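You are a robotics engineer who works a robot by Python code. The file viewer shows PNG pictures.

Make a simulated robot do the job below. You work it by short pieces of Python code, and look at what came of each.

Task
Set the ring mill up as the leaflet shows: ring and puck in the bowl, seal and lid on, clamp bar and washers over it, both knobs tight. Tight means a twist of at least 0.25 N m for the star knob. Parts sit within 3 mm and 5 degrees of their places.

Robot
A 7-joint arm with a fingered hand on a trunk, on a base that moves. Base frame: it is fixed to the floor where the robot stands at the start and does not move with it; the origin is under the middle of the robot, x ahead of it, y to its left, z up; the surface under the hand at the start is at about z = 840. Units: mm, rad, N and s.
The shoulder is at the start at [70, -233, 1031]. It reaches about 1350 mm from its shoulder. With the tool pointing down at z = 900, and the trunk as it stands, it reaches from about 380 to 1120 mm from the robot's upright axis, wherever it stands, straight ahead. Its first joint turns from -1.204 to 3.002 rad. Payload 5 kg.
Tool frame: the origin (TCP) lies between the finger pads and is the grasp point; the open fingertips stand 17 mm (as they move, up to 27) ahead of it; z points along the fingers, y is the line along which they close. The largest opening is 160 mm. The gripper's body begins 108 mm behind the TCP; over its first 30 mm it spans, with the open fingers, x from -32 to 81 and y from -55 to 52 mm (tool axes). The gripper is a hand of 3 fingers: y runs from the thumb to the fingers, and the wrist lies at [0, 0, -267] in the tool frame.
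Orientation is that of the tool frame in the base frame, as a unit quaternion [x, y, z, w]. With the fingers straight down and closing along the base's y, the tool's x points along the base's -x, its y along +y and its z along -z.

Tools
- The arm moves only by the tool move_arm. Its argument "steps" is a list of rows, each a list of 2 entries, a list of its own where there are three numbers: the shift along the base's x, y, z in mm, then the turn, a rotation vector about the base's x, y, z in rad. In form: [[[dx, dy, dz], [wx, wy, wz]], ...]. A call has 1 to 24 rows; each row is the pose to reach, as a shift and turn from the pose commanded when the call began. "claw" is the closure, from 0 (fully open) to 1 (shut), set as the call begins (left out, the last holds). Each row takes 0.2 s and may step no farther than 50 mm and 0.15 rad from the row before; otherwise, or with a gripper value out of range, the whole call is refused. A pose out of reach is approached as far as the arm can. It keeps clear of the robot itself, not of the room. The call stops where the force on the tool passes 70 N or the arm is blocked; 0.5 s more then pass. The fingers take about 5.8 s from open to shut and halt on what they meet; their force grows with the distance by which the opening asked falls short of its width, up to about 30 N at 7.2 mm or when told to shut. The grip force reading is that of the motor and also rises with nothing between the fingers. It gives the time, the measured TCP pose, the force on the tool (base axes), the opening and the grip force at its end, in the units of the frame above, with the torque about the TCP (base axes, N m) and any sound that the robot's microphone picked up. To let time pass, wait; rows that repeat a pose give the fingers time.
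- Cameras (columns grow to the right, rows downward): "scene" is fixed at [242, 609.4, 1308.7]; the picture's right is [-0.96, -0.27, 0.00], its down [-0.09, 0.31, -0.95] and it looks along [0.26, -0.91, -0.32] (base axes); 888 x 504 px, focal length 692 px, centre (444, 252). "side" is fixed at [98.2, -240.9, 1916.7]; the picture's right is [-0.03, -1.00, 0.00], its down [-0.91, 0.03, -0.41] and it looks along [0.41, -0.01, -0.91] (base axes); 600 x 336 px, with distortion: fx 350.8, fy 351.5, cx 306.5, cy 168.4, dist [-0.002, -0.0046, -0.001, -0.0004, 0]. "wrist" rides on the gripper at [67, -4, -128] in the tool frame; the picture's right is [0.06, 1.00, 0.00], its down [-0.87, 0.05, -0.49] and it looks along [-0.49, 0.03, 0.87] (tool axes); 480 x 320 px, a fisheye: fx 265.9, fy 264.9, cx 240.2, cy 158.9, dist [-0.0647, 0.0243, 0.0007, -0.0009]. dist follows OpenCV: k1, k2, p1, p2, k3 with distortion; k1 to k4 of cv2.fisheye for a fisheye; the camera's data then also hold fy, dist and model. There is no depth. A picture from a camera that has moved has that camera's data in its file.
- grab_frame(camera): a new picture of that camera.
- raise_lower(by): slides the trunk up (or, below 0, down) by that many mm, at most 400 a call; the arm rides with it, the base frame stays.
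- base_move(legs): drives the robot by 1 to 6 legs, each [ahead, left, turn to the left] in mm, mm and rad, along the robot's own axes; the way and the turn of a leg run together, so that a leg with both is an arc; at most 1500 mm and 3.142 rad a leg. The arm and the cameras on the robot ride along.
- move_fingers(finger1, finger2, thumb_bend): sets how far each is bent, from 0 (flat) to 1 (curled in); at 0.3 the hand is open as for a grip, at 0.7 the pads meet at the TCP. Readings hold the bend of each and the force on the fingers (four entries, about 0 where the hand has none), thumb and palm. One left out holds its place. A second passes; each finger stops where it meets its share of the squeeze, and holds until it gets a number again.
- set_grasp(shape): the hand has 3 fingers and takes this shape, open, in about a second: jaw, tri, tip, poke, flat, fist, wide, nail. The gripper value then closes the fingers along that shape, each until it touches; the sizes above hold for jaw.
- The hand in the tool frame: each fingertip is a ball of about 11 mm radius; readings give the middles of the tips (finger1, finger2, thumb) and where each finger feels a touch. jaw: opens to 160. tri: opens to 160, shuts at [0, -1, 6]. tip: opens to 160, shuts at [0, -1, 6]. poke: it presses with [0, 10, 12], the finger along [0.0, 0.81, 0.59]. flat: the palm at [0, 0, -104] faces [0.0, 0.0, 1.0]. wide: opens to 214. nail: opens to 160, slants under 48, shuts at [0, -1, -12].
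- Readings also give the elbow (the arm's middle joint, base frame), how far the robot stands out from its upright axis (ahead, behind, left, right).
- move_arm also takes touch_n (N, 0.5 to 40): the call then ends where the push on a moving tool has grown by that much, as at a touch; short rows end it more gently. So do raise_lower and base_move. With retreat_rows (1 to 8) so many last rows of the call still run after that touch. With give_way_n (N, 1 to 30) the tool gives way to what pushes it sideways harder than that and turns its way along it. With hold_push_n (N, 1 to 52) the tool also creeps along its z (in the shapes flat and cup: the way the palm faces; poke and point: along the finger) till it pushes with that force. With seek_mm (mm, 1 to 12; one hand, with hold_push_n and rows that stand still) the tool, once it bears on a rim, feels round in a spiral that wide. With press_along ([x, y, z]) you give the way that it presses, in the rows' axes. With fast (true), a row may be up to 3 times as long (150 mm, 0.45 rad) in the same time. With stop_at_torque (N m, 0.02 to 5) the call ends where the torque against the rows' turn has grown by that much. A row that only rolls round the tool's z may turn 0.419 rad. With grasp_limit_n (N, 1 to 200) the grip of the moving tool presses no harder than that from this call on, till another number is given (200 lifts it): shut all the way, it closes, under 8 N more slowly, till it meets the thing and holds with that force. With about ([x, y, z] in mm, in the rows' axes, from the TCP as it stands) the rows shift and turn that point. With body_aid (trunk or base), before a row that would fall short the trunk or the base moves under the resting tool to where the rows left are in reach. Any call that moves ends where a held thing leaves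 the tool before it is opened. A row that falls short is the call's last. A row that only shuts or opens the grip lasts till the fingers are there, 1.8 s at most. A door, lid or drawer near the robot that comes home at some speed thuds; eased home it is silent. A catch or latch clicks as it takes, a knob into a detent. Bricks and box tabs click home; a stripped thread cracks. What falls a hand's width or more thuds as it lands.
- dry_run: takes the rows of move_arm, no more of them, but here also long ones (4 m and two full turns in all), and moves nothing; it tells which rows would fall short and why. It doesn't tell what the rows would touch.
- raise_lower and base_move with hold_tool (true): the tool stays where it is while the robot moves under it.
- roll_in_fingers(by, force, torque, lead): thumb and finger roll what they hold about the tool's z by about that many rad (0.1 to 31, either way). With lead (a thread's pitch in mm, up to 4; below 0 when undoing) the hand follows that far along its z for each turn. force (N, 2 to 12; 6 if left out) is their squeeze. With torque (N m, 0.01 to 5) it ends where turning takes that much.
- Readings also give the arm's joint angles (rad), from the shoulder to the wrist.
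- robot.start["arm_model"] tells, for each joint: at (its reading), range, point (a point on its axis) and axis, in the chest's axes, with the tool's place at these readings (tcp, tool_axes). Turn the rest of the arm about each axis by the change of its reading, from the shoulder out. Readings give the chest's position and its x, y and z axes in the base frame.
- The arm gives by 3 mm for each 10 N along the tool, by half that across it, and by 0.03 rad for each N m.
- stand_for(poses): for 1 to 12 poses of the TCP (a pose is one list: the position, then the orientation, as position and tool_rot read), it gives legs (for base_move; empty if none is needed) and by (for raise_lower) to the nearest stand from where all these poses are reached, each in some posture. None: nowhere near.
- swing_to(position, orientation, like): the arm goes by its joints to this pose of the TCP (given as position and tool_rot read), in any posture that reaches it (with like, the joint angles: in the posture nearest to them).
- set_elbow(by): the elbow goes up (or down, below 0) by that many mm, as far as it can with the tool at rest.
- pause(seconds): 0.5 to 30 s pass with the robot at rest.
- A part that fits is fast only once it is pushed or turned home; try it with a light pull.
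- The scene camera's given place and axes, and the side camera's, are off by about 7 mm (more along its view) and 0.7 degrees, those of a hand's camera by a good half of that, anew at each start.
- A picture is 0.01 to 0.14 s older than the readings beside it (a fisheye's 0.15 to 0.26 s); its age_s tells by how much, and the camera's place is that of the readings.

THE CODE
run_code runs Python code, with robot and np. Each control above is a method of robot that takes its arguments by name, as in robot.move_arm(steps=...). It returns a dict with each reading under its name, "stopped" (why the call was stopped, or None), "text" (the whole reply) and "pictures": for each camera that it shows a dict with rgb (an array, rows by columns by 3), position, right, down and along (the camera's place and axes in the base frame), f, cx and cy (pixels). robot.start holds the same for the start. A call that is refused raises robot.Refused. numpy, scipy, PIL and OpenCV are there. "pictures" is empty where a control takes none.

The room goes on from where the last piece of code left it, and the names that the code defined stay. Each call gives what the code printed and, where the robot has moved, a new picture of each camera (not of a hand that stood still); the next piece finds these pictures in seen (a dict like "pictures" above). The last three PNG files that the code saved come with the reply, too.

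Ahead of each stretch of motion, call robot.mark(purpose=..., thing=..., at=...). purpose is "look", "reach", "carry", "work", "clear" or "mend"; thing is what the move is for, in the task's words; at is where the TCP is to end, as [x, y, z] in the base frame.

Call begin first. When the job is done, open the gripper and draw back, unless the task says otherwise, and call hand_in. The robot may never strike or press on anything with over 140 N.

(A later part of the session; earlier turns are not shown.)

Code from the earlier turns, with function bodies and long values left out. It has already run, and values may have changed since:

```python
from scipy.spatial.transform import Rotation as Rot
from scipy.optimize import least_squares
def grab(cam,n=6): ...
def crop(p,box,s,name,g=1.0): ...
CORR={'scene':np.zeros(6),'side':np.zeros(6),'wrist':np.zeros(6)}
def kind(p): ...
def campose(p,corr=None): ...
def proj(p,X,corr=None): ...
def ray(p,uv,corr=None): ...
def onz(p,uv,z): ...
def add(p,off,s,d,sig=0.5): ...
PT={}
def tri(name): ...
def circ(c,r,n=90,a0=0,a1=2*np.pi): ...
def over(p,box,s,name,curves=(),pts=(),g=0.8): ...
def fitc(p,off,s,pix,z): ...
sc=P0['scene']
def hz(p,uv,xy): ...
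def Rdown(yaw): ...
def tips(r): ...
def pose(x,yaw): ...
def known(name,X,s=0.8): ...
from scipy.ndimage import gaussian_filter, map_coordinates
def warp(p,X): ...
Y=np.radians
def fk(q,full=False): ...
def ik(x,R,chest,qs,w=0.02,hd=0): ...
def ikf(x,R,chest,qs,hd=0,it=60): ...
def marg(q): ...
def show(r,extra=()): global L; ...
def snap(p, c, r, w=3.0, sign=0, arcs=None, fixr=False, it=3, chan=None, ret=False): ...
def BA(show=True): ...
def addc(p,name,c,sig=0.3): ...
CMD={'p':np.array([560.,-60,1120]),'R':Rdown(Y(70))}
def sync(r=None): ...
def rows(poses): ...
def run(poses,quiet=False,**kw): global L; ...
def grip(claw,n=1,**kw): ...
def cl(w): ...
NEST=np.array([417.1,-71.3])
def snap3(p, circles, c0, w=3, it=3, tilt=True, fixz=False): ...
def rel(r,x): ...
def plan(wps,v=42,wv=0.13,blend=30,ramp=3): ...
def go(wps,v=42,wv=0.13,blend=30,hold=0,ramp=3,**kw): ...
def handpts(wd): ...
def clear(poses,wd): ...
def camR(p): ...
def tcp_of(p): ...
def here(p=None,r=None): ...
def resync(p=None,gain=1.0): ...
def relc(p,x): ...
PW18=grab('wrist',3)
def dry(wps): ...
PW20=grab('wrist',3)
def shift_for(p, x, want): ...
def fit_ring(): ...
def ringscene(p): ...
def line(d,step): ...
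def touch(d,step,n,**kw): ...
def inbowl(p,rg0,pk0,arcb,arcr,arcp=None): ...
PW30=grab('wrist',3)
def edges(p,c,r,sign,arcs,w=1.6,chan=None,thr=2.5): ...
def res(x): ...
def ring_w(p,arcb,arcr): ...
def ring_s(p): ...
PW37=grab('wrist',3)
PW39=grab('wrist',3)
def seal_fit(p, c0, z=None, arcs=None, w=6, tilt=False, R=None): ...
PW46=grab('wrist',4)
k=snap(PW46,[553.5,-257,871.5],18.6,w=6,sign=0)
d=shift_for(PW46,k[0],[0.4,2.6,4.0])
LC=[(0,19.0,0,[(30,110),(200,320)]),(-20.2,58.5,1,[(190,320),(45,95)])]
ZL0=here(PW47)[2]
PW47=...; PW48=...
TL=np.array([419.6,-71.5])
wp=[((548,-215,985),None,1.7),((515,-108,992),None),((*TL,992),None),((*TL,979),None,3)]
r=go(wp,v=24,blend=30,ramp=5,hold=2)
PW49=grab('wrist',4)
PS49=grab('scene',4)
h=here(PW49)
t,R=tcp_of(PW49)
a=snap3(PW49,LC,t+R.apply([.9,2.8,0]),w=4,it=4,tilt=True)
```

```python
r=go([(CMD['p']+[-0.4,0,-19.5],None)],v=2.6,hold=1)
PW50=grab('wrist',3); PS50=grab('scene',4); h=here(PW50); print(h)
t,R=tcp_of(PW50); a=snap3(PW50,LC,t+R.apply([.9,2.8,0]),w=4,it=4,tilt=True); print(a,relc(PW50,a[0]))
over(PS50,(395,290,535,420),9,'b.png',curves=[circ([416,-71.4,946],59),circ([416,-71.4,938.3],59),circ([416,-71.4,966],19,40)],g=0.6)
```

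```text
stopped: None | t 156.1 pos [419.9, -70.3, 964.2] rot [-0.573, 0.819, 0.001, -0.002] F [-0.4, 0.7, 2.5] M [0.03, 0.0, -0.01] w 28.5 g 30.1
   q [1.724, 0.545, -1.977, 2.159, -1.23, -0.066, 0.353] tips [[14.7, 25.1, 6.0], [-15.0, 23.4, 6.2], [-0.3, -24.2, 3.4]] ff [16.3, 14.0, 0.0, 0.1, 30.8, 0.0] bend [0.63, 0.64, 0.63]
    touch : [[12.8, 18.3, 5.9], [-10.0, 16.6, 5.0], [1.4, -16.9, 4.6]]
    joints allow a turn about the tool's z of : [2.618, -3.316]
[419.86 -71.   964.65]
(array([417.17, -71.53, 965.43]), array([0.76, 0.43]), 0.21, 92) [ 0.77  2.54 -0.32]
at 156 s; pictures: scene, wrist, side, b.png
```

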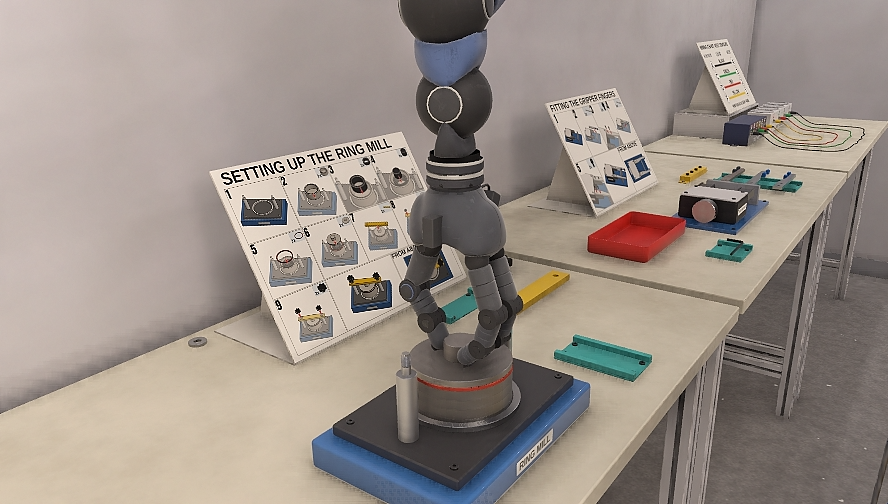

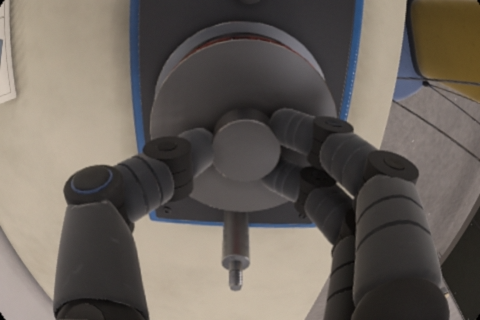

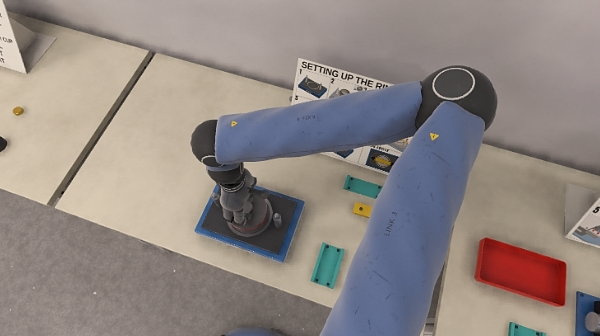

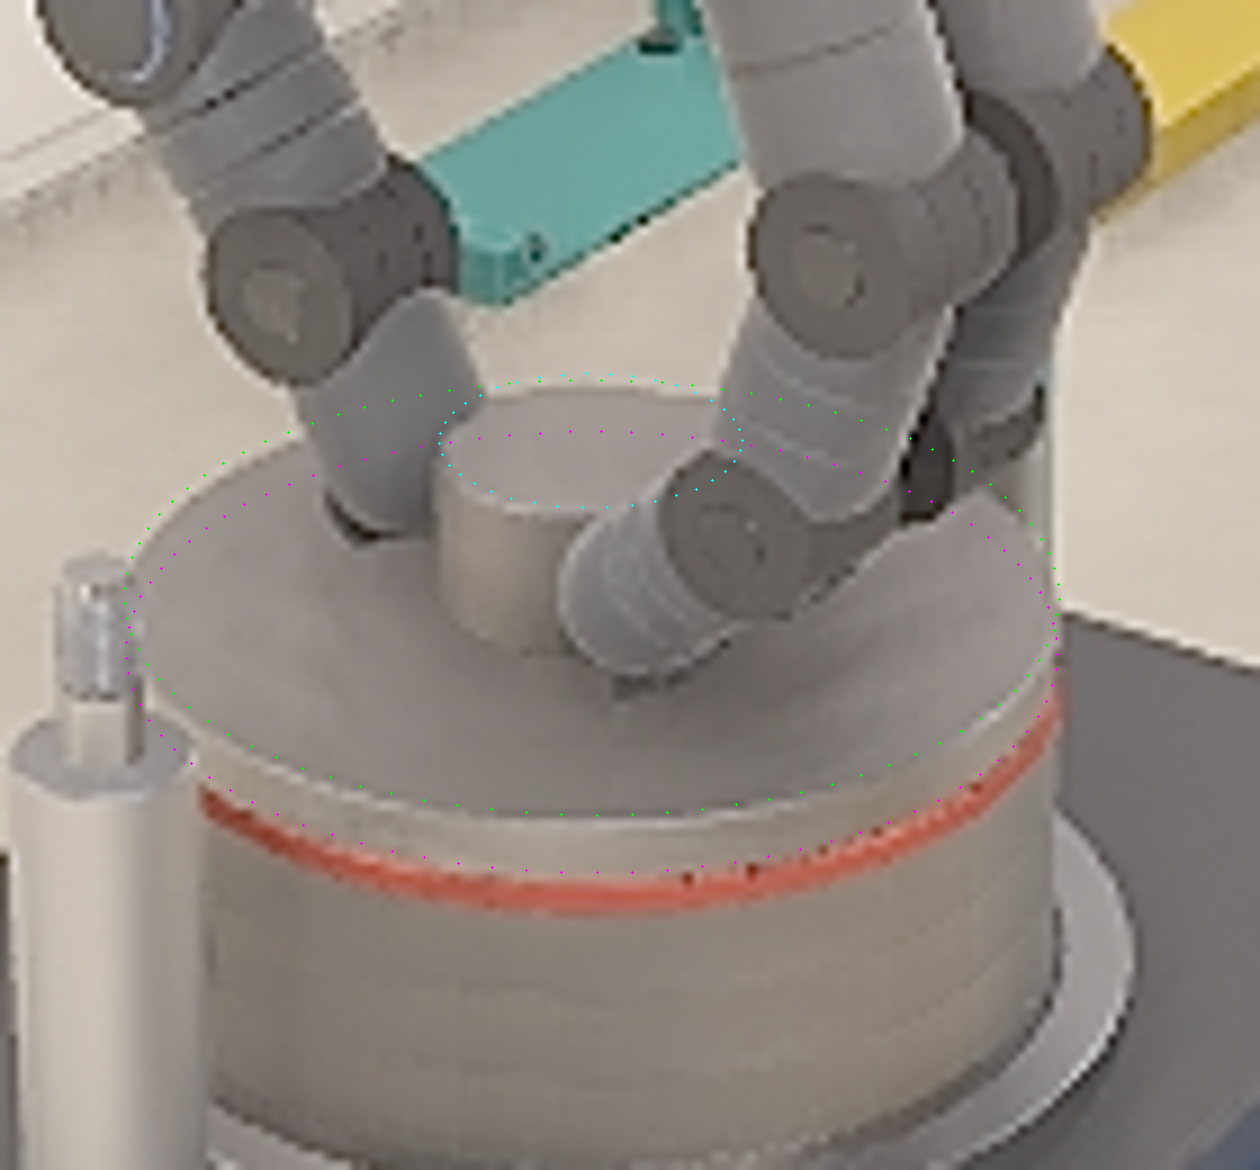

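```python
robot.mark(purpose='clear',thing='lid',at=[408,-105,1035])
r=grip(cl(52),1)
r=go([(CMD['p']+[0,0,35],None,1.5),((408,-105,1036),None)],v=30,blend=15)
robot.mark(purpose='reach',thing='clamp bar',at=[405,-508,840])
r=show(robot.set_grasp(shape='nail'))
PW51=grab('wrist',4); PS51=grab('scene',4); resync(PW51,0.8)
BC0=np.array([405.3,-507.8])
wp=[((395,-260,1030),None),((*BC0,945),None),((*BC0,890),None,1.5)]
assert dry(wp+[((*BC0,838),None)]); print(len(plan(wp,v=27)))
r=go(wp,v=27,claw=cl(48),hold=1)
PW52=grab('wrist',4); PS52=grab('scene',4); print(here(PW52)-CMD['p'])
over(PW51,(150,0,340,260),5,'a.png',pts=[PT[k] for k in ['tipA','tipB','sNL','sNR','sFL','sFR']],g=0.6)
over(PW52,(0,0,480,320),3,'b.png',pts=[PT[k] for k in ['holeA','holeB','w1','k1']],g=0.7)
crop(PS52,(440,220,620,350),7,'c.png',g=0.7)
```

```text
stopped: None | t 158.5 pos [418.4, -69.6, 965.1] rot [-0.573, 0.819, 0.0, -0.003] F [-0.4, 0.1, 0.6] M [0.0, 0.0, -0.01] w 52.6 g 0.1
   q [1.724, 0.545, -1.976, 2.161, -1.234, -0.066, 0.356] tips [[15.1, 36.3, 5.8], [-14.4, 37.0, 6.2], [0.6, -37.7, 5.3]] ff [0.2, 0.0, 0.0, 0.0, 0.0, 0.0] bend [0.57, 0.57, 0.57]
    mean force : [0.12, -0.21, -1.08]
    joints allow a turn about the tool's z of : [2.618, -3.316]
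stopped: None | t 160.1 pos [409.1, -103.1, 1035.2] rot [-0.573, 0.82, 0.0, 0.0] F [-0.6, -0.3, -0.3] M [0.02, 0.02, -0.02] w 52.6 g 0.0
   q [1.88, 0.611, -1.998, 2.244, -1.227, 0.045, 0.365] tips [[15.1, 36.3, 5.8], [-14.4, 37.0, 6.2], [0.6, -37.7, 5.3]] ff [0.0, 0.0, 0.0, 0.1, 0.0, 0.0] bend [0.57, 0.57, 0.57]
    joints allow a turn about the tool's z of : [2.618, -3.316]
stopped: None | t 161.0 pos [409.1, -103.1, 1034.9] rot [-0.572, 0.82, 0.001, -0.001] F [0.3, 0.2, -0.3] M [0.01, 0.04, 0.06] w 159.5 g 0.1
   q [1.88, 0.611, -1.998, 2.244, -1.227, 0.045, 0.365] tips [[14.8, 88.5, 7.6], [-15.1, 87.9, 7.4], [-0.1, -91.0, 5.8]] ff [0.1, 0.1, 0.1, 0.0, 0.0, 0.1] bend [0.31, 0.31, 0.31]
resync [ 1.55  1.51 -0.44]
dry: every row is in reach
21
stopped: None | t 165.6 pos [403.5, -508.7, 889.5] rot [-0.572, 0.82, 0.001, -0.001] F [0.2, -0.1, -0.3] M [0.02, -0.02, 0.01] w 48.8 g 0.0
   q [1.766, 1.285, -2.178, 1.983, -1.166, -0.117, -0.564] tips [[15.3, 33.6, -12.3], [-14.8, 33.7, -12.1], [0.5, -36.4, -13.2]] ff [0.1, 0.1, 0.0, 0.1, 0.0, 0.0] bend [0.62, 0.62, 0.45]
    joints allow a turn about the tool's z of : [3.491, -2.443]
[-1.72 -1.24  0.18]
at 166 s; pictures: scene, wrist, side, a.png, b.png, c.png
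```

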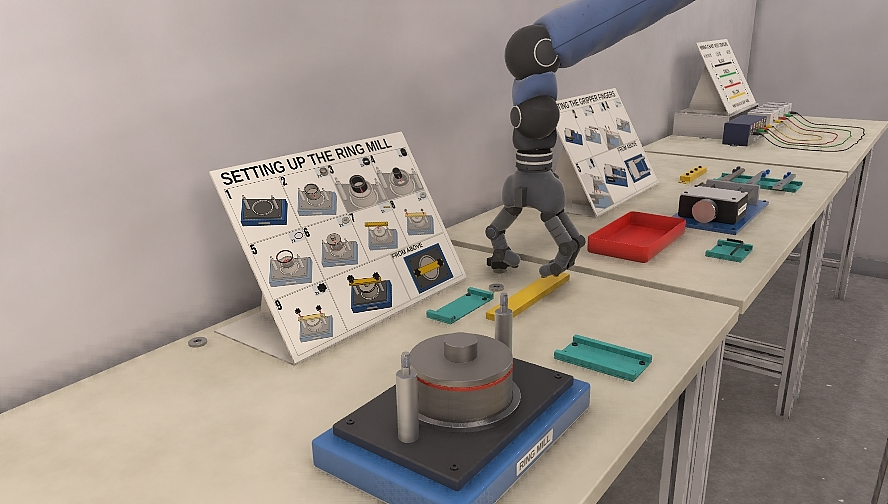

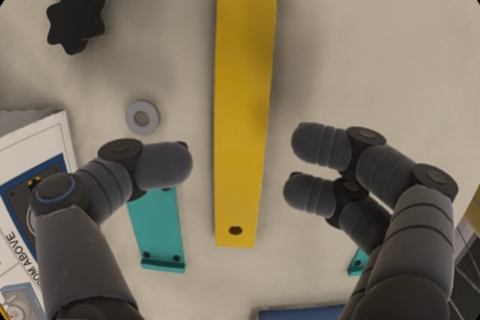

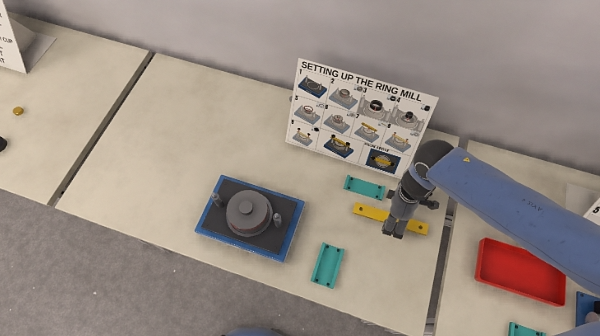

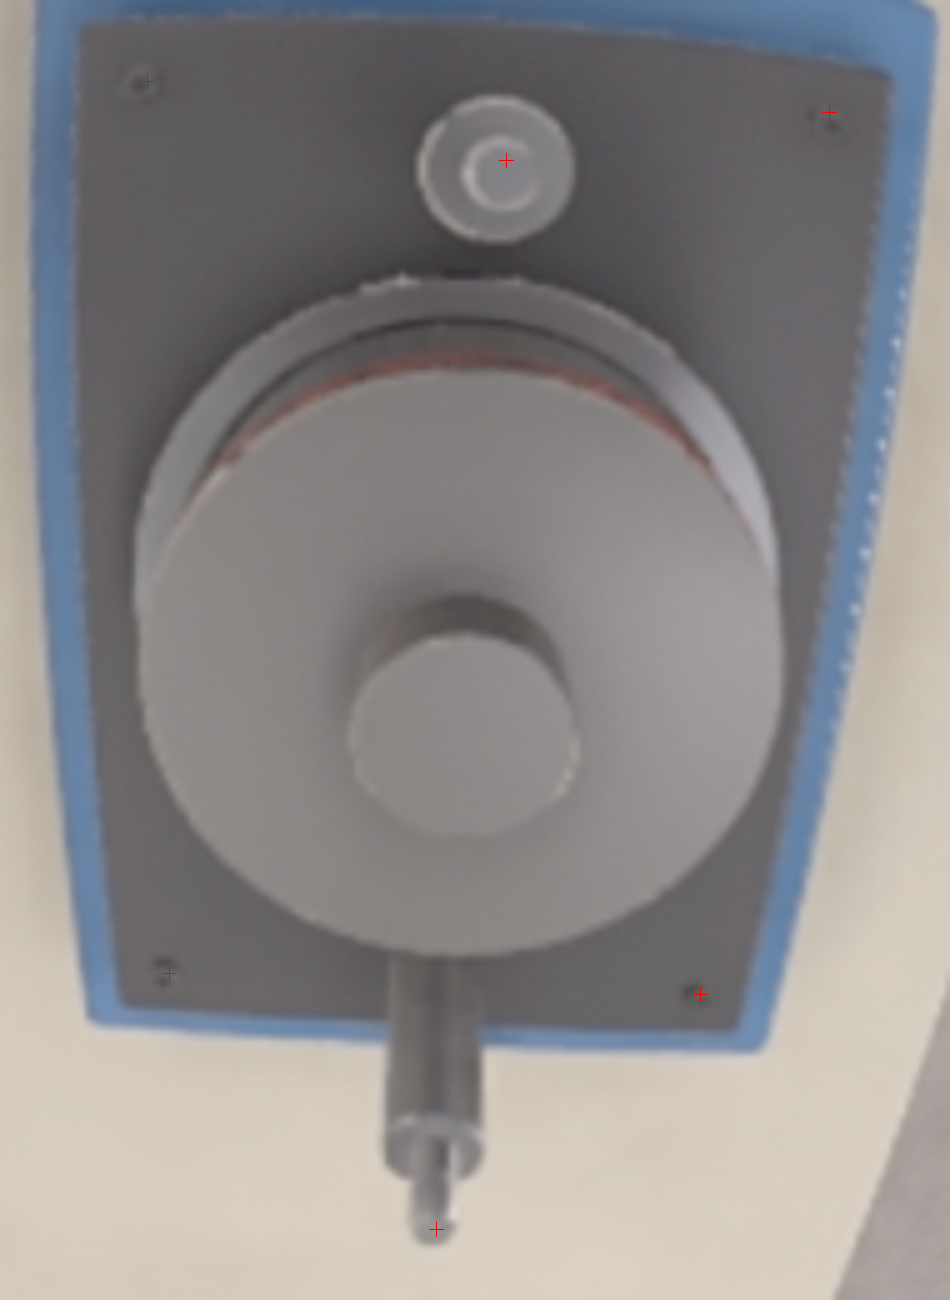

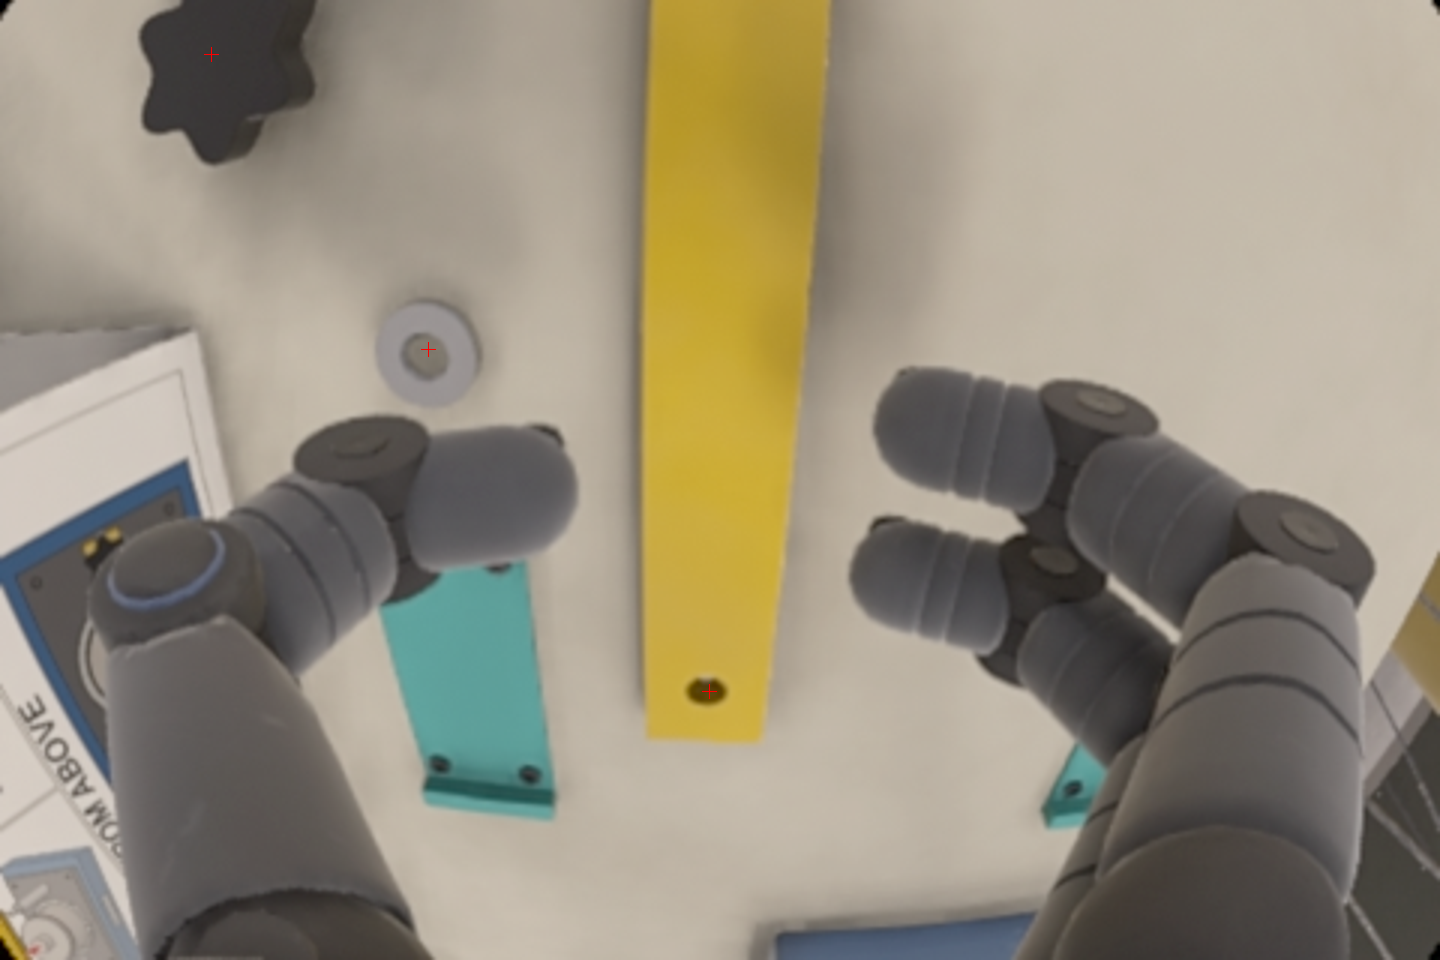

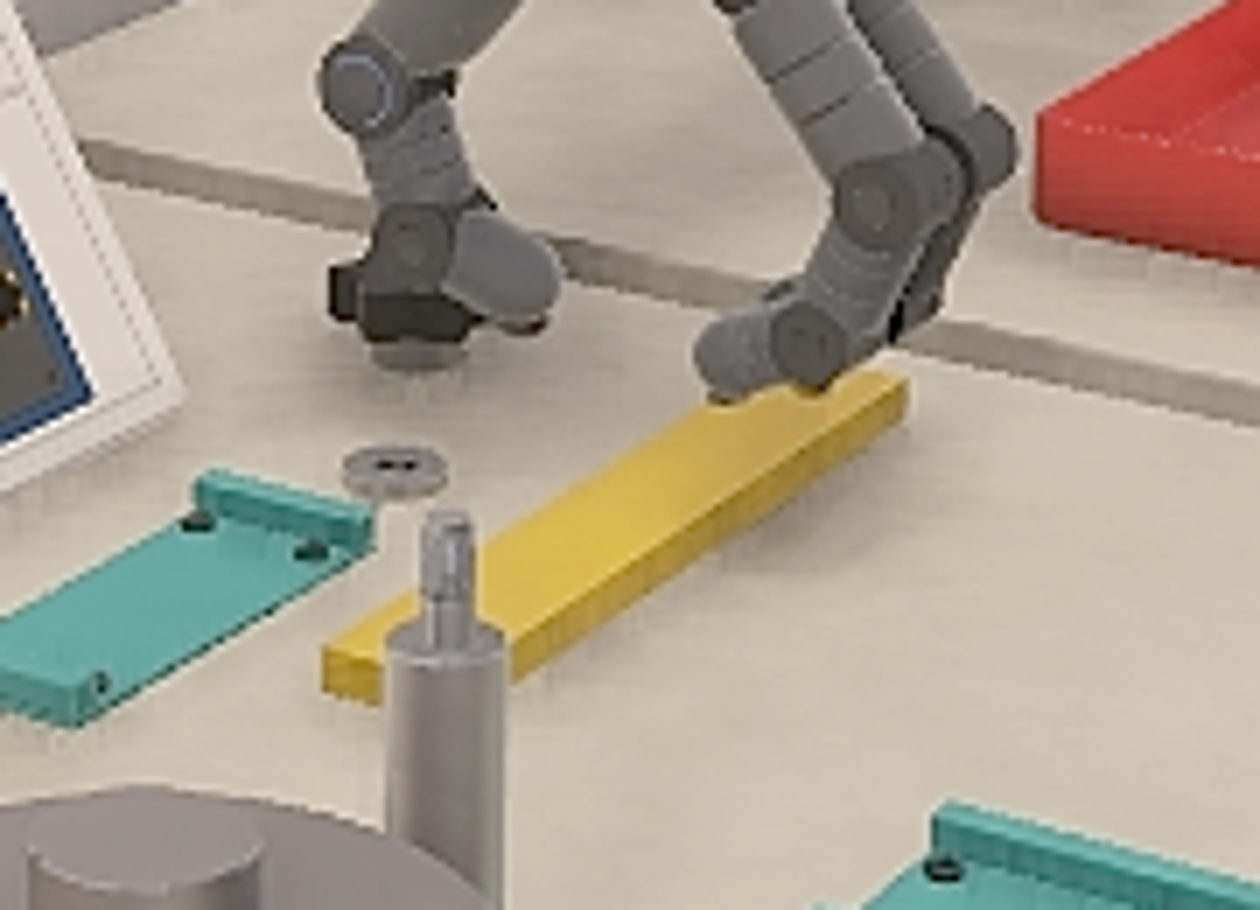

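```python
add(PW51,(150,0),5,dict(tipB=(502,175),tipA=(433,1229),sFL=(141,83),sFR=(827,120),sNL=(164,974),sNR=(695,996),shB=(497,169),shA=(434,1150)))
add(PW37,(150,0),5,dict(shB=(501,148),shA=(436,1127)))
add(sc,(300,280),5,dict(shA=(533,469),shB=(1018,159)))
add(PW52,(0,0),3,dict(holeA=(706,691),w1=(425,355),t1a=(439,764),t1b=(530,774)))
add(PW20,(0,0),3,dict(holeA=(402,91),t1a=(132,262),t1b=(212,272),t2b=(956,322),t2d=(1237,413),sFL=(553,845),sFR=(949,883)))
add(PW39,(0,0),3,dict(holeA=(417,712),holeB=(320,41),w1=(153,406)))
add(PW30,(100,20),4,dict(tipB=(971,93),shB=(843,73),sFR=(850,238),sNR=(187,890)))
add(PW18,(100,0),4,dict(tipA=(537,1190),shA=(538,1088),sNL=(256,860),sNR=(815,882)))
CORR0={k:v.copy() for k,v in CORR.items()}
BA(['tipA','tipB','shA','shB','holeA','holeB','nest','w1','w2','k1','k2','t1b'])
print(np.linalg.norm(PT['tipA']-PT['tipB']),np.linalg.norm(PT['holeA']-PT['holeB']),np.degrees(np.arctan2(*(PT['tipA']+PT['shA']-PT['tipB']-PT['shB'])[[1,0]])))
```

```text
scene [ 3.56 -0.78 -5.88] [-0.25 -0.19  0.68] sd [1.27 1.26 1.56] [0.07 0.07 0.1 ]
side [ 0.01 -2.22 -3.32] [ 0.35 -0.28  0.13] sd [3.14 3.2  1.81] [0.17 0.16 0.1 ]
wrist [ 0.96 -1.28  0.42] [ 0.03 -0.27  0.64] sd [0.62 0.66 0.53] [0.12 0.13 0.09]
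nuis [[-0.2, 0.0, 0.2, -0.1, -0.5, 0.4], [-0.6, -0.2, -0.0, 0.5, -0.6, -0.3], [0.3, 0.2, -0.1, -0.2, -0.2, -0.5], [0.2, -0.2, 0.4, 0.1, 0.1, 0.2], [-0.5, -0.0, -0.5, -0.1, -0.3, 0.1], [0.6, -0.1, 0.3, 0.4, 0.2, 0.2], [0.5, -0.1, 0.4, 0.1, 0.4, -0.0], [0.0, -0.4, -0.3, 0.0, 0.4, 0.5], [-0.2, 0.7, -0.3, -0.6, -0.0, 0.1]]
tipA [450.23  17.63 988.5 ] [0.61 0.71 0.54] [0.2, 0.7, 0.7, 0.3, 0.2, 1.1]
tipB [ 384.68 -160.17  989.13] [0.55 0.62 0.65] [0.6, 0.7, 0.2, 0.4, 0.6]
t1b [ 510.95 -386.53  844.97] [0.76 0.77 0.58] [0.6, 0.4, 0.4, 0.6, 0.9]
holeB [ 371.17 -595.6   853.45] [0.88 0.96 1.25] [0.2, 0.3, 0.9]
w1 [ 470.37 -535.42  845.16] [0.78 0.72 0.85] [0.1, 0.2, 0.1, 0.9, 0.9]
k1 [ 483.06 -624.08  866.64] [1.06 1.08 2.11] [0.5, 0.4, 0.2]
holeA [ 435.97 -418.1   852.81] [0.69 0.73 0.83] [0.2, 0.5, 0.8, 1.0, 0.7]
k2 [ 620.16 -662.75  868.03] [3.05 2.09 8.09] [0.2, 0.3]
w2 [ 867.59 -205.5   845.78] [1.73 1.86 1.66] [0.5, 0.1]
nest [417.4  -70.96 895.96] [0.65 0.7  0.59] [0.1, 0.0, 0.8]
shB [ 384.48 -159.79  964.72] [0.57 0.63 0.65] [0.3, 0.5, 0.1, 1.1]
shA [450.35  18.4  964.85] [0.64 0.77 0.56] [0.4, 0.6, 0.2, 0.9]
189.50378830248064 188.9650912487491 69.737249614817
at 166 s; pictures: none, as the robot has not moved
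```

```python
HS=94.75
def bar_fit(p,x0,free=(0,1,3,6),w=5,span=(-112,75),skip=None):
    # x: centre of top face (3), yaw, pitch, roll, half width
    img=p['rgb'].astype(float); g=(img[...,0]-img[...,2])/(img.sum(2)+20)*400; lum=img.mean(2); x=np.array(x0,float)
    W=lambda x,P: x[:3]+Rot.from_euler('ZYX',x[3:6]).apply(P)
    s_=np.arange(span[0],span[1],3.)*-1
    if skip: s_=s_[(s_<skip[0])|(s_>skip[1])]
    t=np.radians(np.arange(0,360,12.))
    def model(x): return [(np.c_[s_,0*s_+x[6],0*s_],np.tile([0,1,0],(len(s_),1)),g,-1),(np.c_[s_,0*s_-x[6],0*s_],np.tile([0,-1,0],(len(s_),1)),g,-1),(np.c_[HS+x[7]*np.cos(t),x[7]*np.sin(t),0*t],np.c_[np.cos(t),np.sin(t),0*t],lum,1)]
    for k in range(4):
        D=[]
        for P,N,im,sg in model(x):
            uv=proj(p,W(x,P)); tt=proj(p,W(x,P+.1*np.cross([0,0,1],N)))-uv; tt/=np.linalg.norm(tt,axis=1)[:,None]; n=np.c_[tt[:,1],-tt[:,0]]; n*=np.sign(np.sum(n*(proj(p,W(x,P+.1*N))-uv),1))[:,None]
            ww=w if k<2 else 2; s=np.arange(-ww,ww+.01,.1); Q=uv[:,None]+s[None,:,None]*n[:,None]-.5
            f=lambda Q: map_coordinates(im,[Q[...,1],Q[...,0]],order=3,mode='nearest')
            d=sg*(f(Q+.7*n[:,None])-f(Q-.7*n[:,None])); j=d.argmax(1); ok=(j>0)&(j<len(s)-1)&(d.max(1)>6)&(uv[:,1]>3)
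            D.append((ok,(uv+s[j][:,None]*n)[ok],n[ok]))
        fr=list(free)+[7]
        def res(y):
            xx=x.copy(); xx[fr]=y
            return np.concatenate([np.sum((proj(p,W(xx,m[0][ok]))-E)*n,1) for m,(ok,E,n) in zip(model(xx),D) if ok.any()])
        so=least_squares(res,x[fr],loss='soft_l1',f_scale=.3); x[fr]=so.x
    print('bar',x[:3],np.degrees(x[3:6]),x[6:],round(float(np.median(np.abs(so.fun))),2),[int(d[0].sum()) for d in D],'rel',relc(p,x[:3]))
    return x,[W(x,m[0]) for m in model(x)]
xb,cv=bar_fit(PW52,[404,-507.5,852.8,Y(70),0,0,18.5,6])
resync(PW52,0.0)
d=shift_for(PW52,xb[:3],[0,-0.8,-9]); print(d)
Rb=Rdown(xb[3])
r=go([(CMD['p']+d*[1,1,.45],Rb),(CMD['p']+d,None,1.3)],v=16,blend=8)
r=touch([0,0,-9],1.5,3.0)
pxy=CMD['p'].copy()
r=grip(1.0,5,grasp_limit_n=200,hold_push_n=3)
CMD['p'][:2]=pxy[:2]
PW53=grab('wrist',4); PS53=grab('scene',4)
x3,cv=bar_fit(PW53,xb,free=(0,1,2,3),skip=(-12,45))
over(PW53,(0,0,480,320),3,'b.png',curves=cv,g=0.7)
crop(PS53,(460,240,610,340),8,'c.png',g=0.7)
```

```text
bar [ 403.61 -507.35  852.8 ] [70.22  0.    0.  ] [17.96  5.63] 0.2 [63, 63, 30] rel [-1.97  0.67 38.05]
resync [-1.72 -1.24  0.18]
[ -0.81   2.28 -47.05]
stopped: None | t 167.3 pos [404.5, -505.3, 842.8] rot [-0.572, 0.82, 0.001, -0.001] F [1.0, 0.1, 0.2] M [0.0, 0.01, 0.03] w 48.8 g 0.1
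   q [1.618, 1.265, -2.103, 1.941, -1.112, -0.162, -0.588] tips [[15.3, 33.6, -12.3], [-14.8, 33.7, -12.1], [0.5, -36.4, -13.2]] ff [0.1, 0.0, 0.1, 0.0, 0.1, 0.0] bend [0.62, 0.62, 0.45]
    joints allow a turn about the tool's z of : [3.491, -2.443]
stopped: stopped in row 5: the force on the tool changed by as much as was asked; the commanded pose now lies on the row's line, as far along as the tool got | t 168.8 pos [406.2, -506.1, 839.3] rot [-0.572, 0.82, 0.001, -0.001] F [1.0, -1.3, 0.8] M [0.02, 0.03, 0.02] w 48.2 g 0.1
   q [1.611, 1.264, -2.103, 1.936, -1.105, -0.164, -0.592] tips [[15.3, 33.6, -12.3], [-14.8, 33.7, -12.1], [0.5, -36.4, -13.2]] ff [1.0, 0.1, 0.0, 0.0, 0.0, 0.1] bend [0.62, 0.62, 0.46]
    touch : [[15.1, 29.1, -0.6], None, None]
    joints allow a turn about the tool's z of : [3.665, -2.443]
    stopped in row 5 : the force on the tool changed by as much as was asked; the commanded pose now lies on the row's line, as far along as the tool got
stopped: None | t 171.6 pos [404.3, -505.8, 837.8] rot [-0.572, 0.82, 0.001, -0.001] F [-3.0, 0.9, 2.6] M [0.04, -0.01, 0.01] w 30.8 g 29.9
   q [1.606, 1.262, -2.101, 1.934, -1.101, -0.164, -0.592] tips [[14.7, 25.8, -11.8], [-15.0, 24.4, -12.4], [0.1, -27.0, -14.0]] ff [14.3, 14.2, 0.1, 0.0, 25.5, 0.1] bend [0.69, 0.68, 0.52]
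    mean force : [-1.72, 0.47, 3.21]
    touch : [[15.1, 17.5, -12.5], [-14.9, 17.4, -12.2], [-1.3, -18.8, -13.8]]
    joints allow a turn about the tool's z of : [3.665, -2.443]
bar [ 403.22 -508.82  853.61] [70.13  0.    0.  ] [17.96  5.67] 0.27 [43, 44, 30] rel [  1.86  -0.04 -15.04]
at 172 s; pictures: scene, wrist, side, b.png, c.png
```

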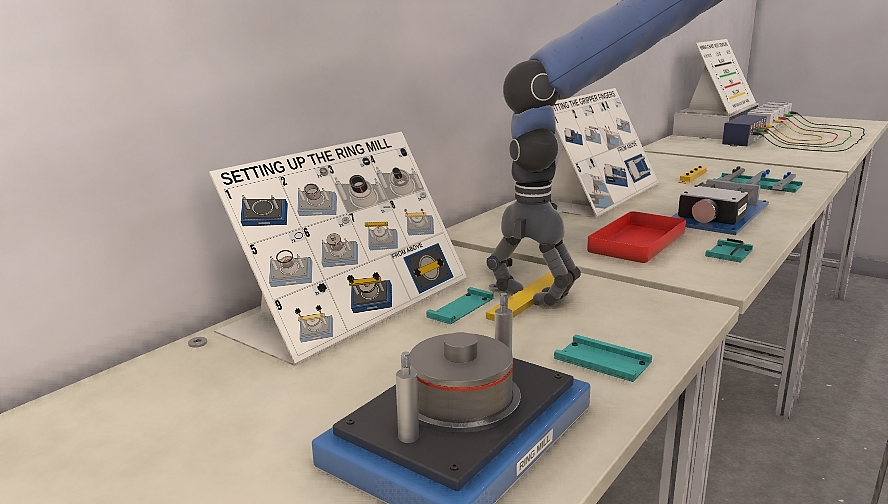

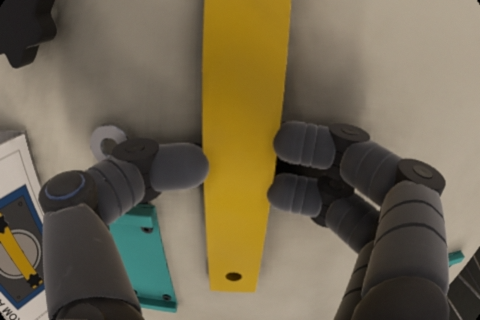

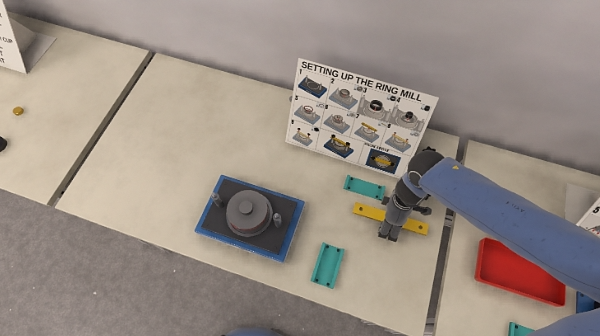

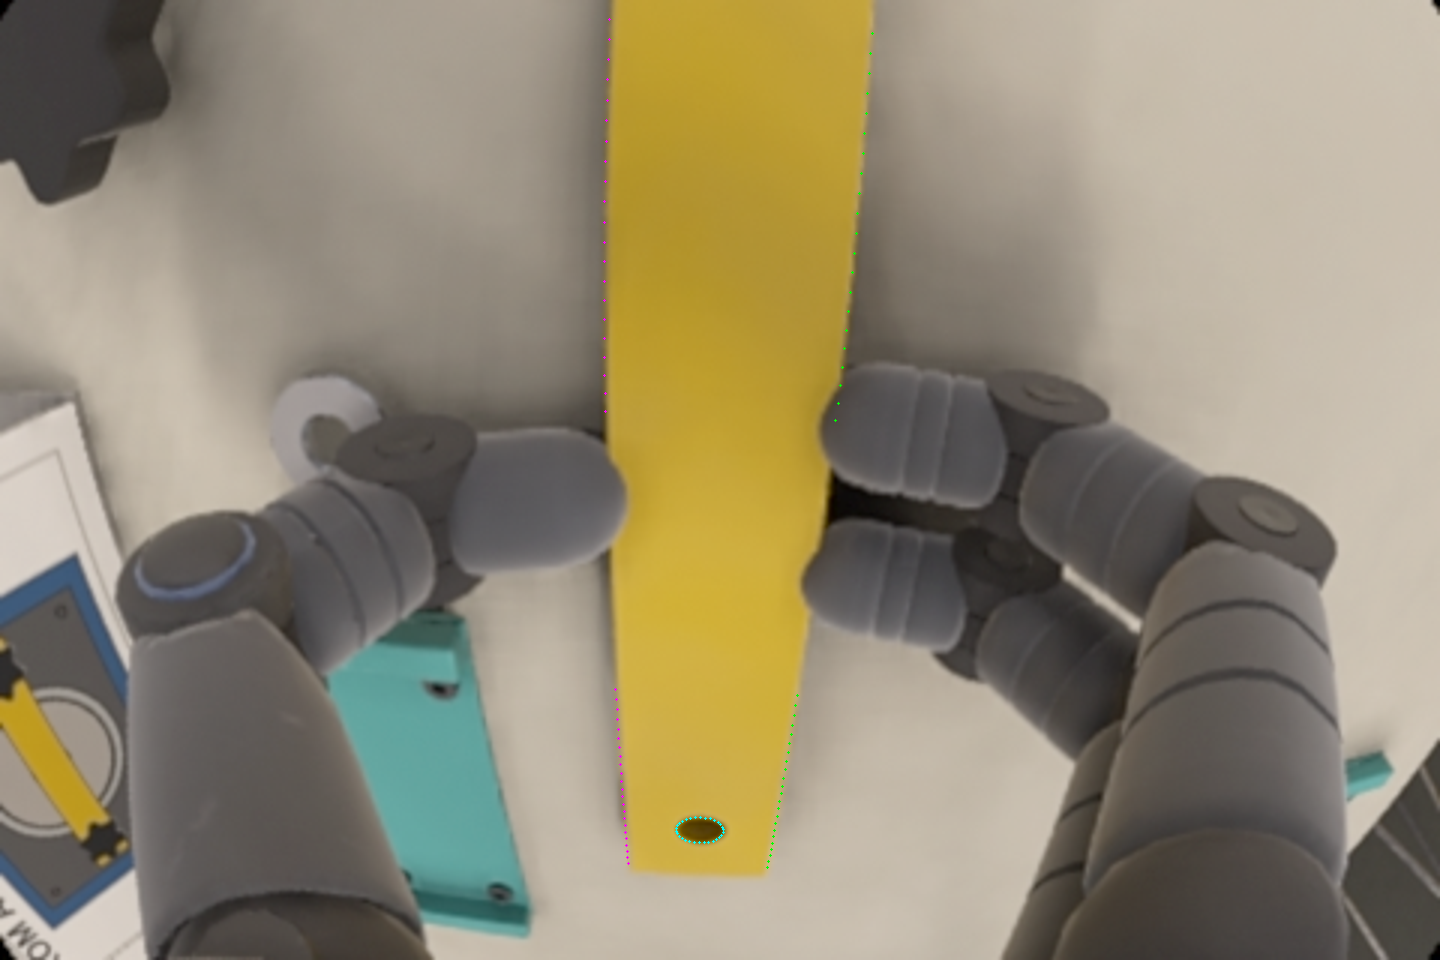

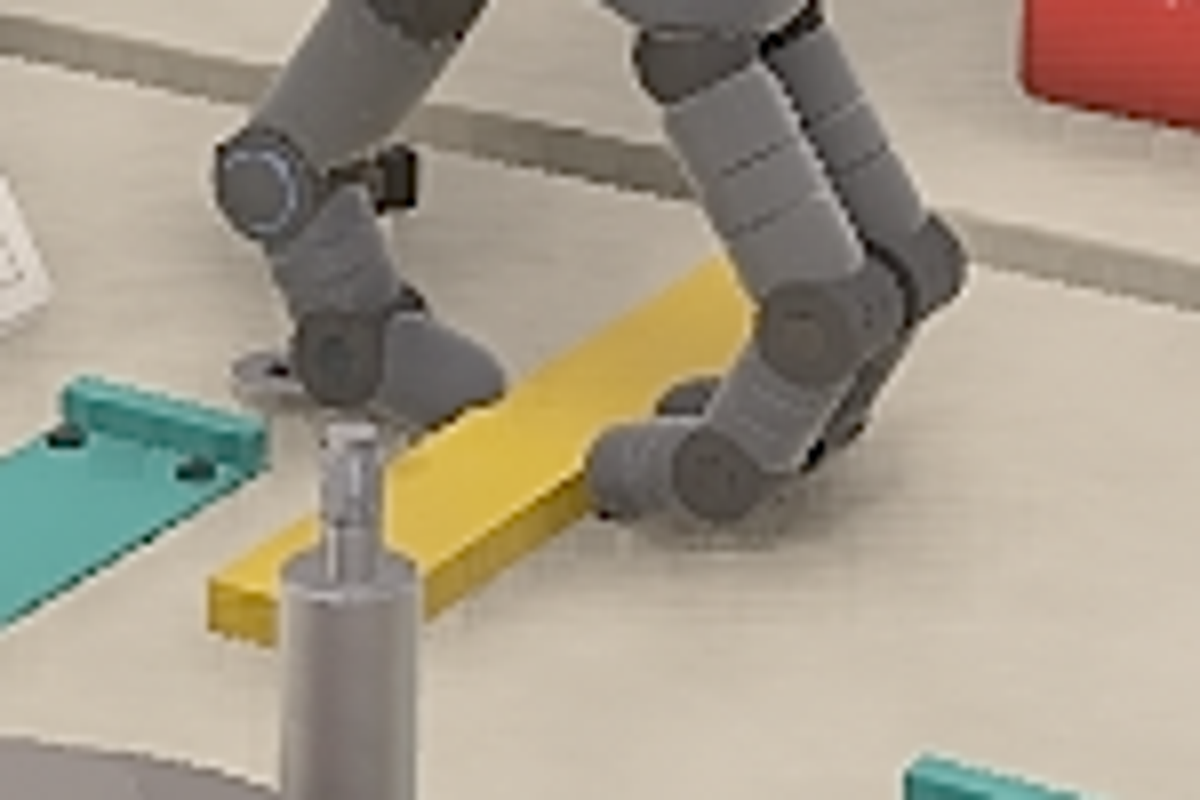

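```python
robot.mark(purpose='carry',thing='clamp bar',at=[418,-71,963])
r=go([(CMD['p']+[0,0,18],None)],v=4.5,ramp=4,hold=1)
PW54=grab('wrist',4); PS54=grab('scene',4); t,R=tcp_of(PW54)
x0=x3.copy(); x0[:3]=t+R.apply([1.9,0,-14.5])
x4,cv=bar_fit(PW54,x0,free=(0,1,2,3,4),skip=(-12,45)); _=bar_fit(PW53,x3,free=(0,1,2,3,4),skip=(-12,45))
crop(np.hstack([PW53['rgb'][:,120:370],PW54['rgb'][:,120:370]]),(0,0,500,320),3,'a.png',0.7)
crop(PS54,(460,240,610,340),8,'c.png',g=0.7)
```

```text
stopped: None | t 173.4 pos [404.3, -505.8, 853.4] rot [-0.572, 0.82, 0.001, -0.001] F [-0.7, 0.3, -7.3] M [-0.03, 0.0, 0.02] w 29.0 g 29.7
   q [1.625, 1.274, -2.084, 1.953, -1.136, -0.157, -0.581] tips [[15.0, 23.8, -11.4], [-15.0, 24.1, -11.8], [-0.1, -27.6, -12.8]] ff [12.1, 12.2, 0.0, 0.0, 24.0, 0.0] bend [0.68, 0.68, 0.52]
    touch : [[14.3, 16.6, -12.5], [-14.7, 17.2, -11.9], [0.1, -18.8, -12.0]]
    joints allow a turn about the tool's z of : [3.491, -2.443]
bar [ 405.09 -503.72  868.32] [70.16  1.34  0.  ] [17.96  5.94] 0.2 [40, 44, 30] rel [ -2.08  -0.24 -13.65]
bar [ 404.01 -506.46  853.49] [70.14  0.96  0.  ] [17.96  5.81] 0.2 [42, 44, 30] rel [ -0.63   0.02 -14.93]
at 173 s; pictures: scene, wrist, side, a.png, c.png
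```

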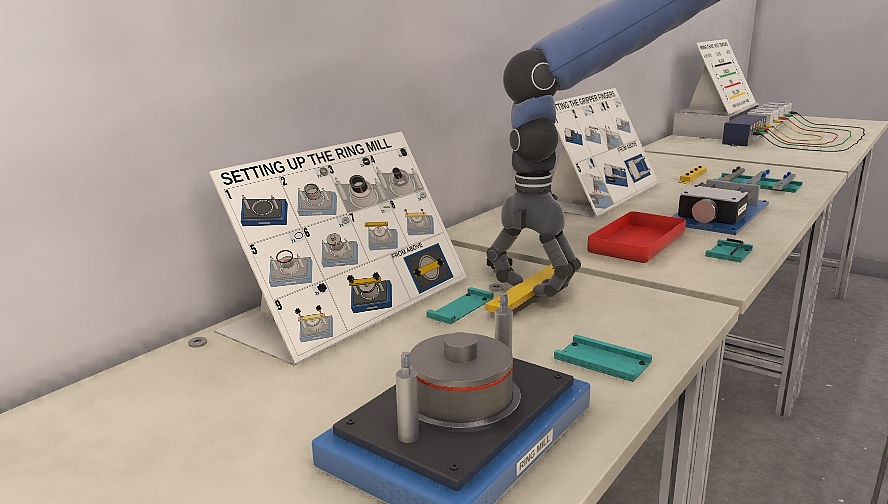

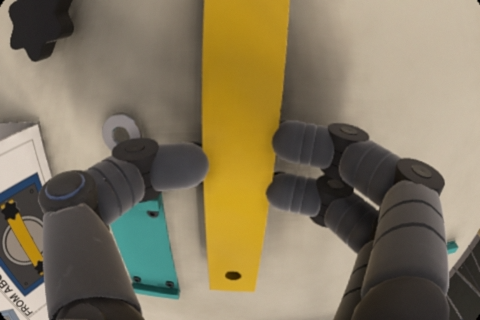

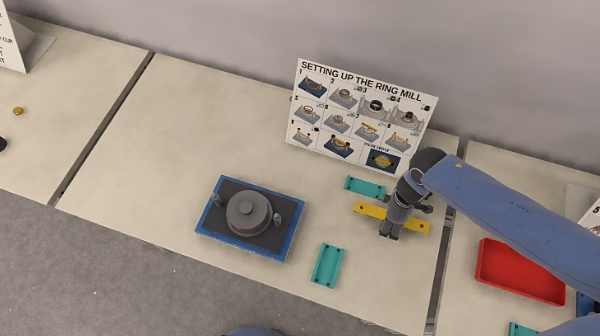

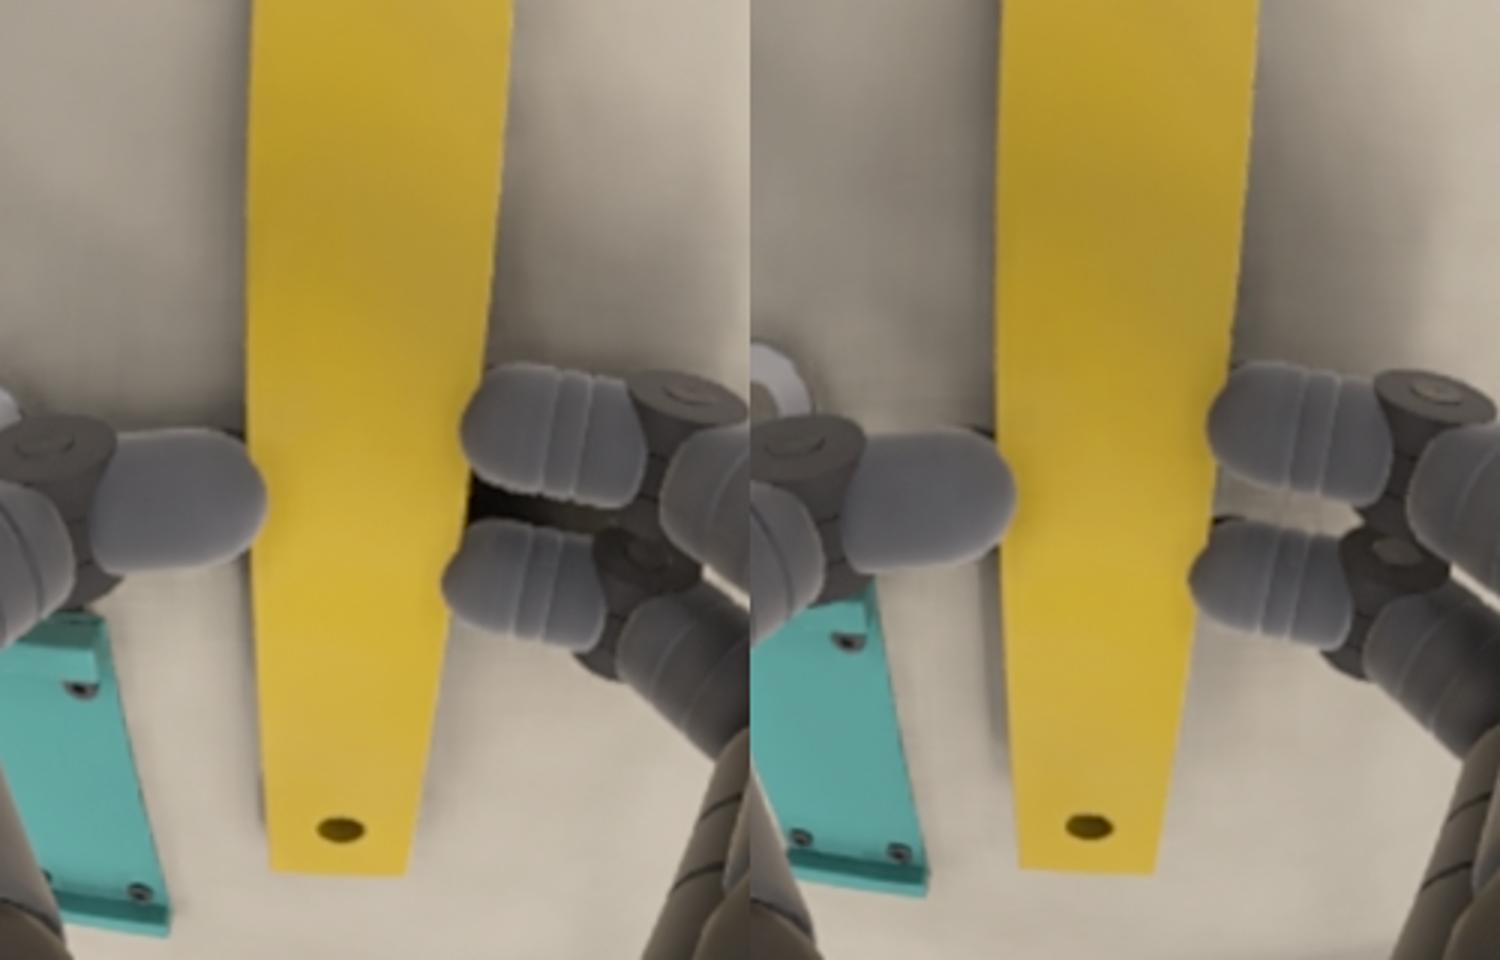

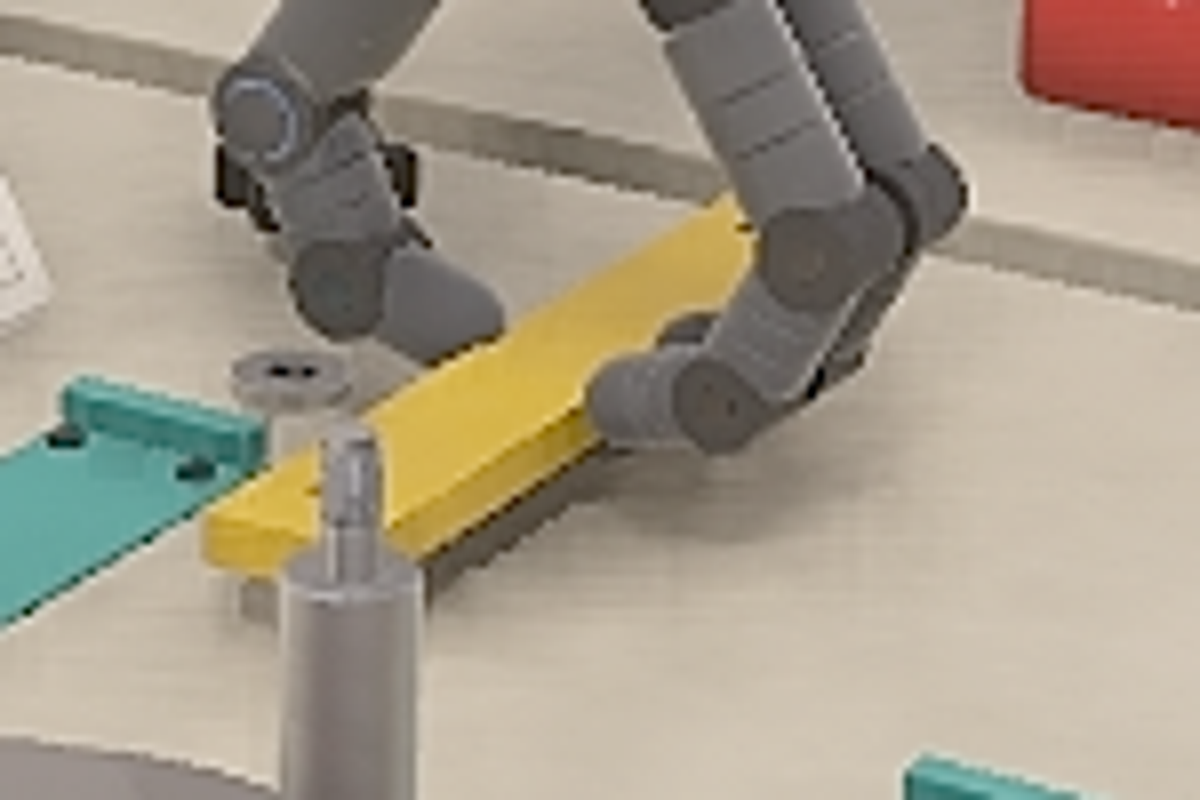

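```python
resync(PW54,0.7)
SA=(PT['tipA']+PT['shA'])[:2]/2; SB=(PT['tipB']+PT['shB'])[:2]/2; MID=(SA+SB)/2; YB=np.arctan2(*(SA-SB)[::-1]); print(SA,SB,MID,np.degrees(YB))
Rb=Rdown(YB+Y(0.05)); TB_=MID+[0.9,0.6]
wp=[((410,-465,965),None,1.7),((405,-335,1018),Rb,1.2),((*TB_,1018),None),((*TB_,995),None,3)]
assert dry(wp); print(len(plan(wp,v=28,ramp=5)))
r=go(wp,v=28,ramp=5,blend=30,hold=2)
PW55=grab('wrist',4); PS55=grab('scene',5); PD55=grab('side',5); t,R=tcp_of(PW55); print(here(PW55)-CMD['p'])
x0=x3.copy(); x0[:3]=t+R.apply([1,0,-14.3]); x0[3]=YB
x5,cv=bar_fit(PW55,x0,free=(0,1,2,3),skip=(-12,45))
zt=x5[2]
def barbox(c,yaw,z):
    P=[(a,b,0) for a in np.linspace(-117,117,60) for b in(-18,18)]+[(a,b,0) for a in(-117,117) for b in np.linspace(-18,18,12)]
    return np.array([*c[:2],z])+Rot.from_euler('z',yaw).apply(np.array(P,float))
over(PW55,(140,160,340,320),6,'b.png',curves=[circ([*SA,zt],5.7,24),circ([*SA,988.5],4,24),circ([*SA,964.8],11,30),circ([416,-71.2,944.8],58.5)],g=0.7)
over(PS55,(375,255,535,395),9,'c.png',curves=[barbox(MID,YB,zt),circ([*SA,zt],5.7,24),circ([*SB,zt],5.7,24)],g=0.7)
```

```text
resync [-0.29 -0.18 -1.76]
[450.29  18.01] [ 384.58 -159.98] [417.43 -70.98] 69.737249614817
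dry: every row is in reach
30
stopped: None | t 180.6 pos [418.4, -71.0, 995.0] rot [-0.572, 0.82, 0.001, -0.001] F [-0.3, 0.9, -7.7] M [-0.01, 0.02, 0.01] w 28.3 g 30.3
   q [1.819, 0.534, -2.018, 2.189, -1.194, -0.007, 0.382] tips [[15.0, 23.8, -11.4], [-15.1, 24.5, -12.5], [-0.1, -27.6, -12.8]] ff [12.0, 12.1, 0.0, 0.1, 23.5, 0.1] bend [0.69, 0.69, 0.52]
    mean force : [0.17, 0.54, -7.47]
    touch : [[14.7, 16.7, -12.0], [-14.2, 16.8, -11.6], [-0.5, -19.5, -11.3]]
    joints allow a turn about the tool's z of : [2.618, -3.316]
[ 0.08 -0.83  0.22]
bar [ 418.58  -72.1  1008.59] [70.16  0.    0.  ] [17.96  5.72] 0.51 [42, 44, 30] rel [  0.59  -0.37 -13.14]
at 181 s; pictures: scene, wrist, side, b.png, c.png
```

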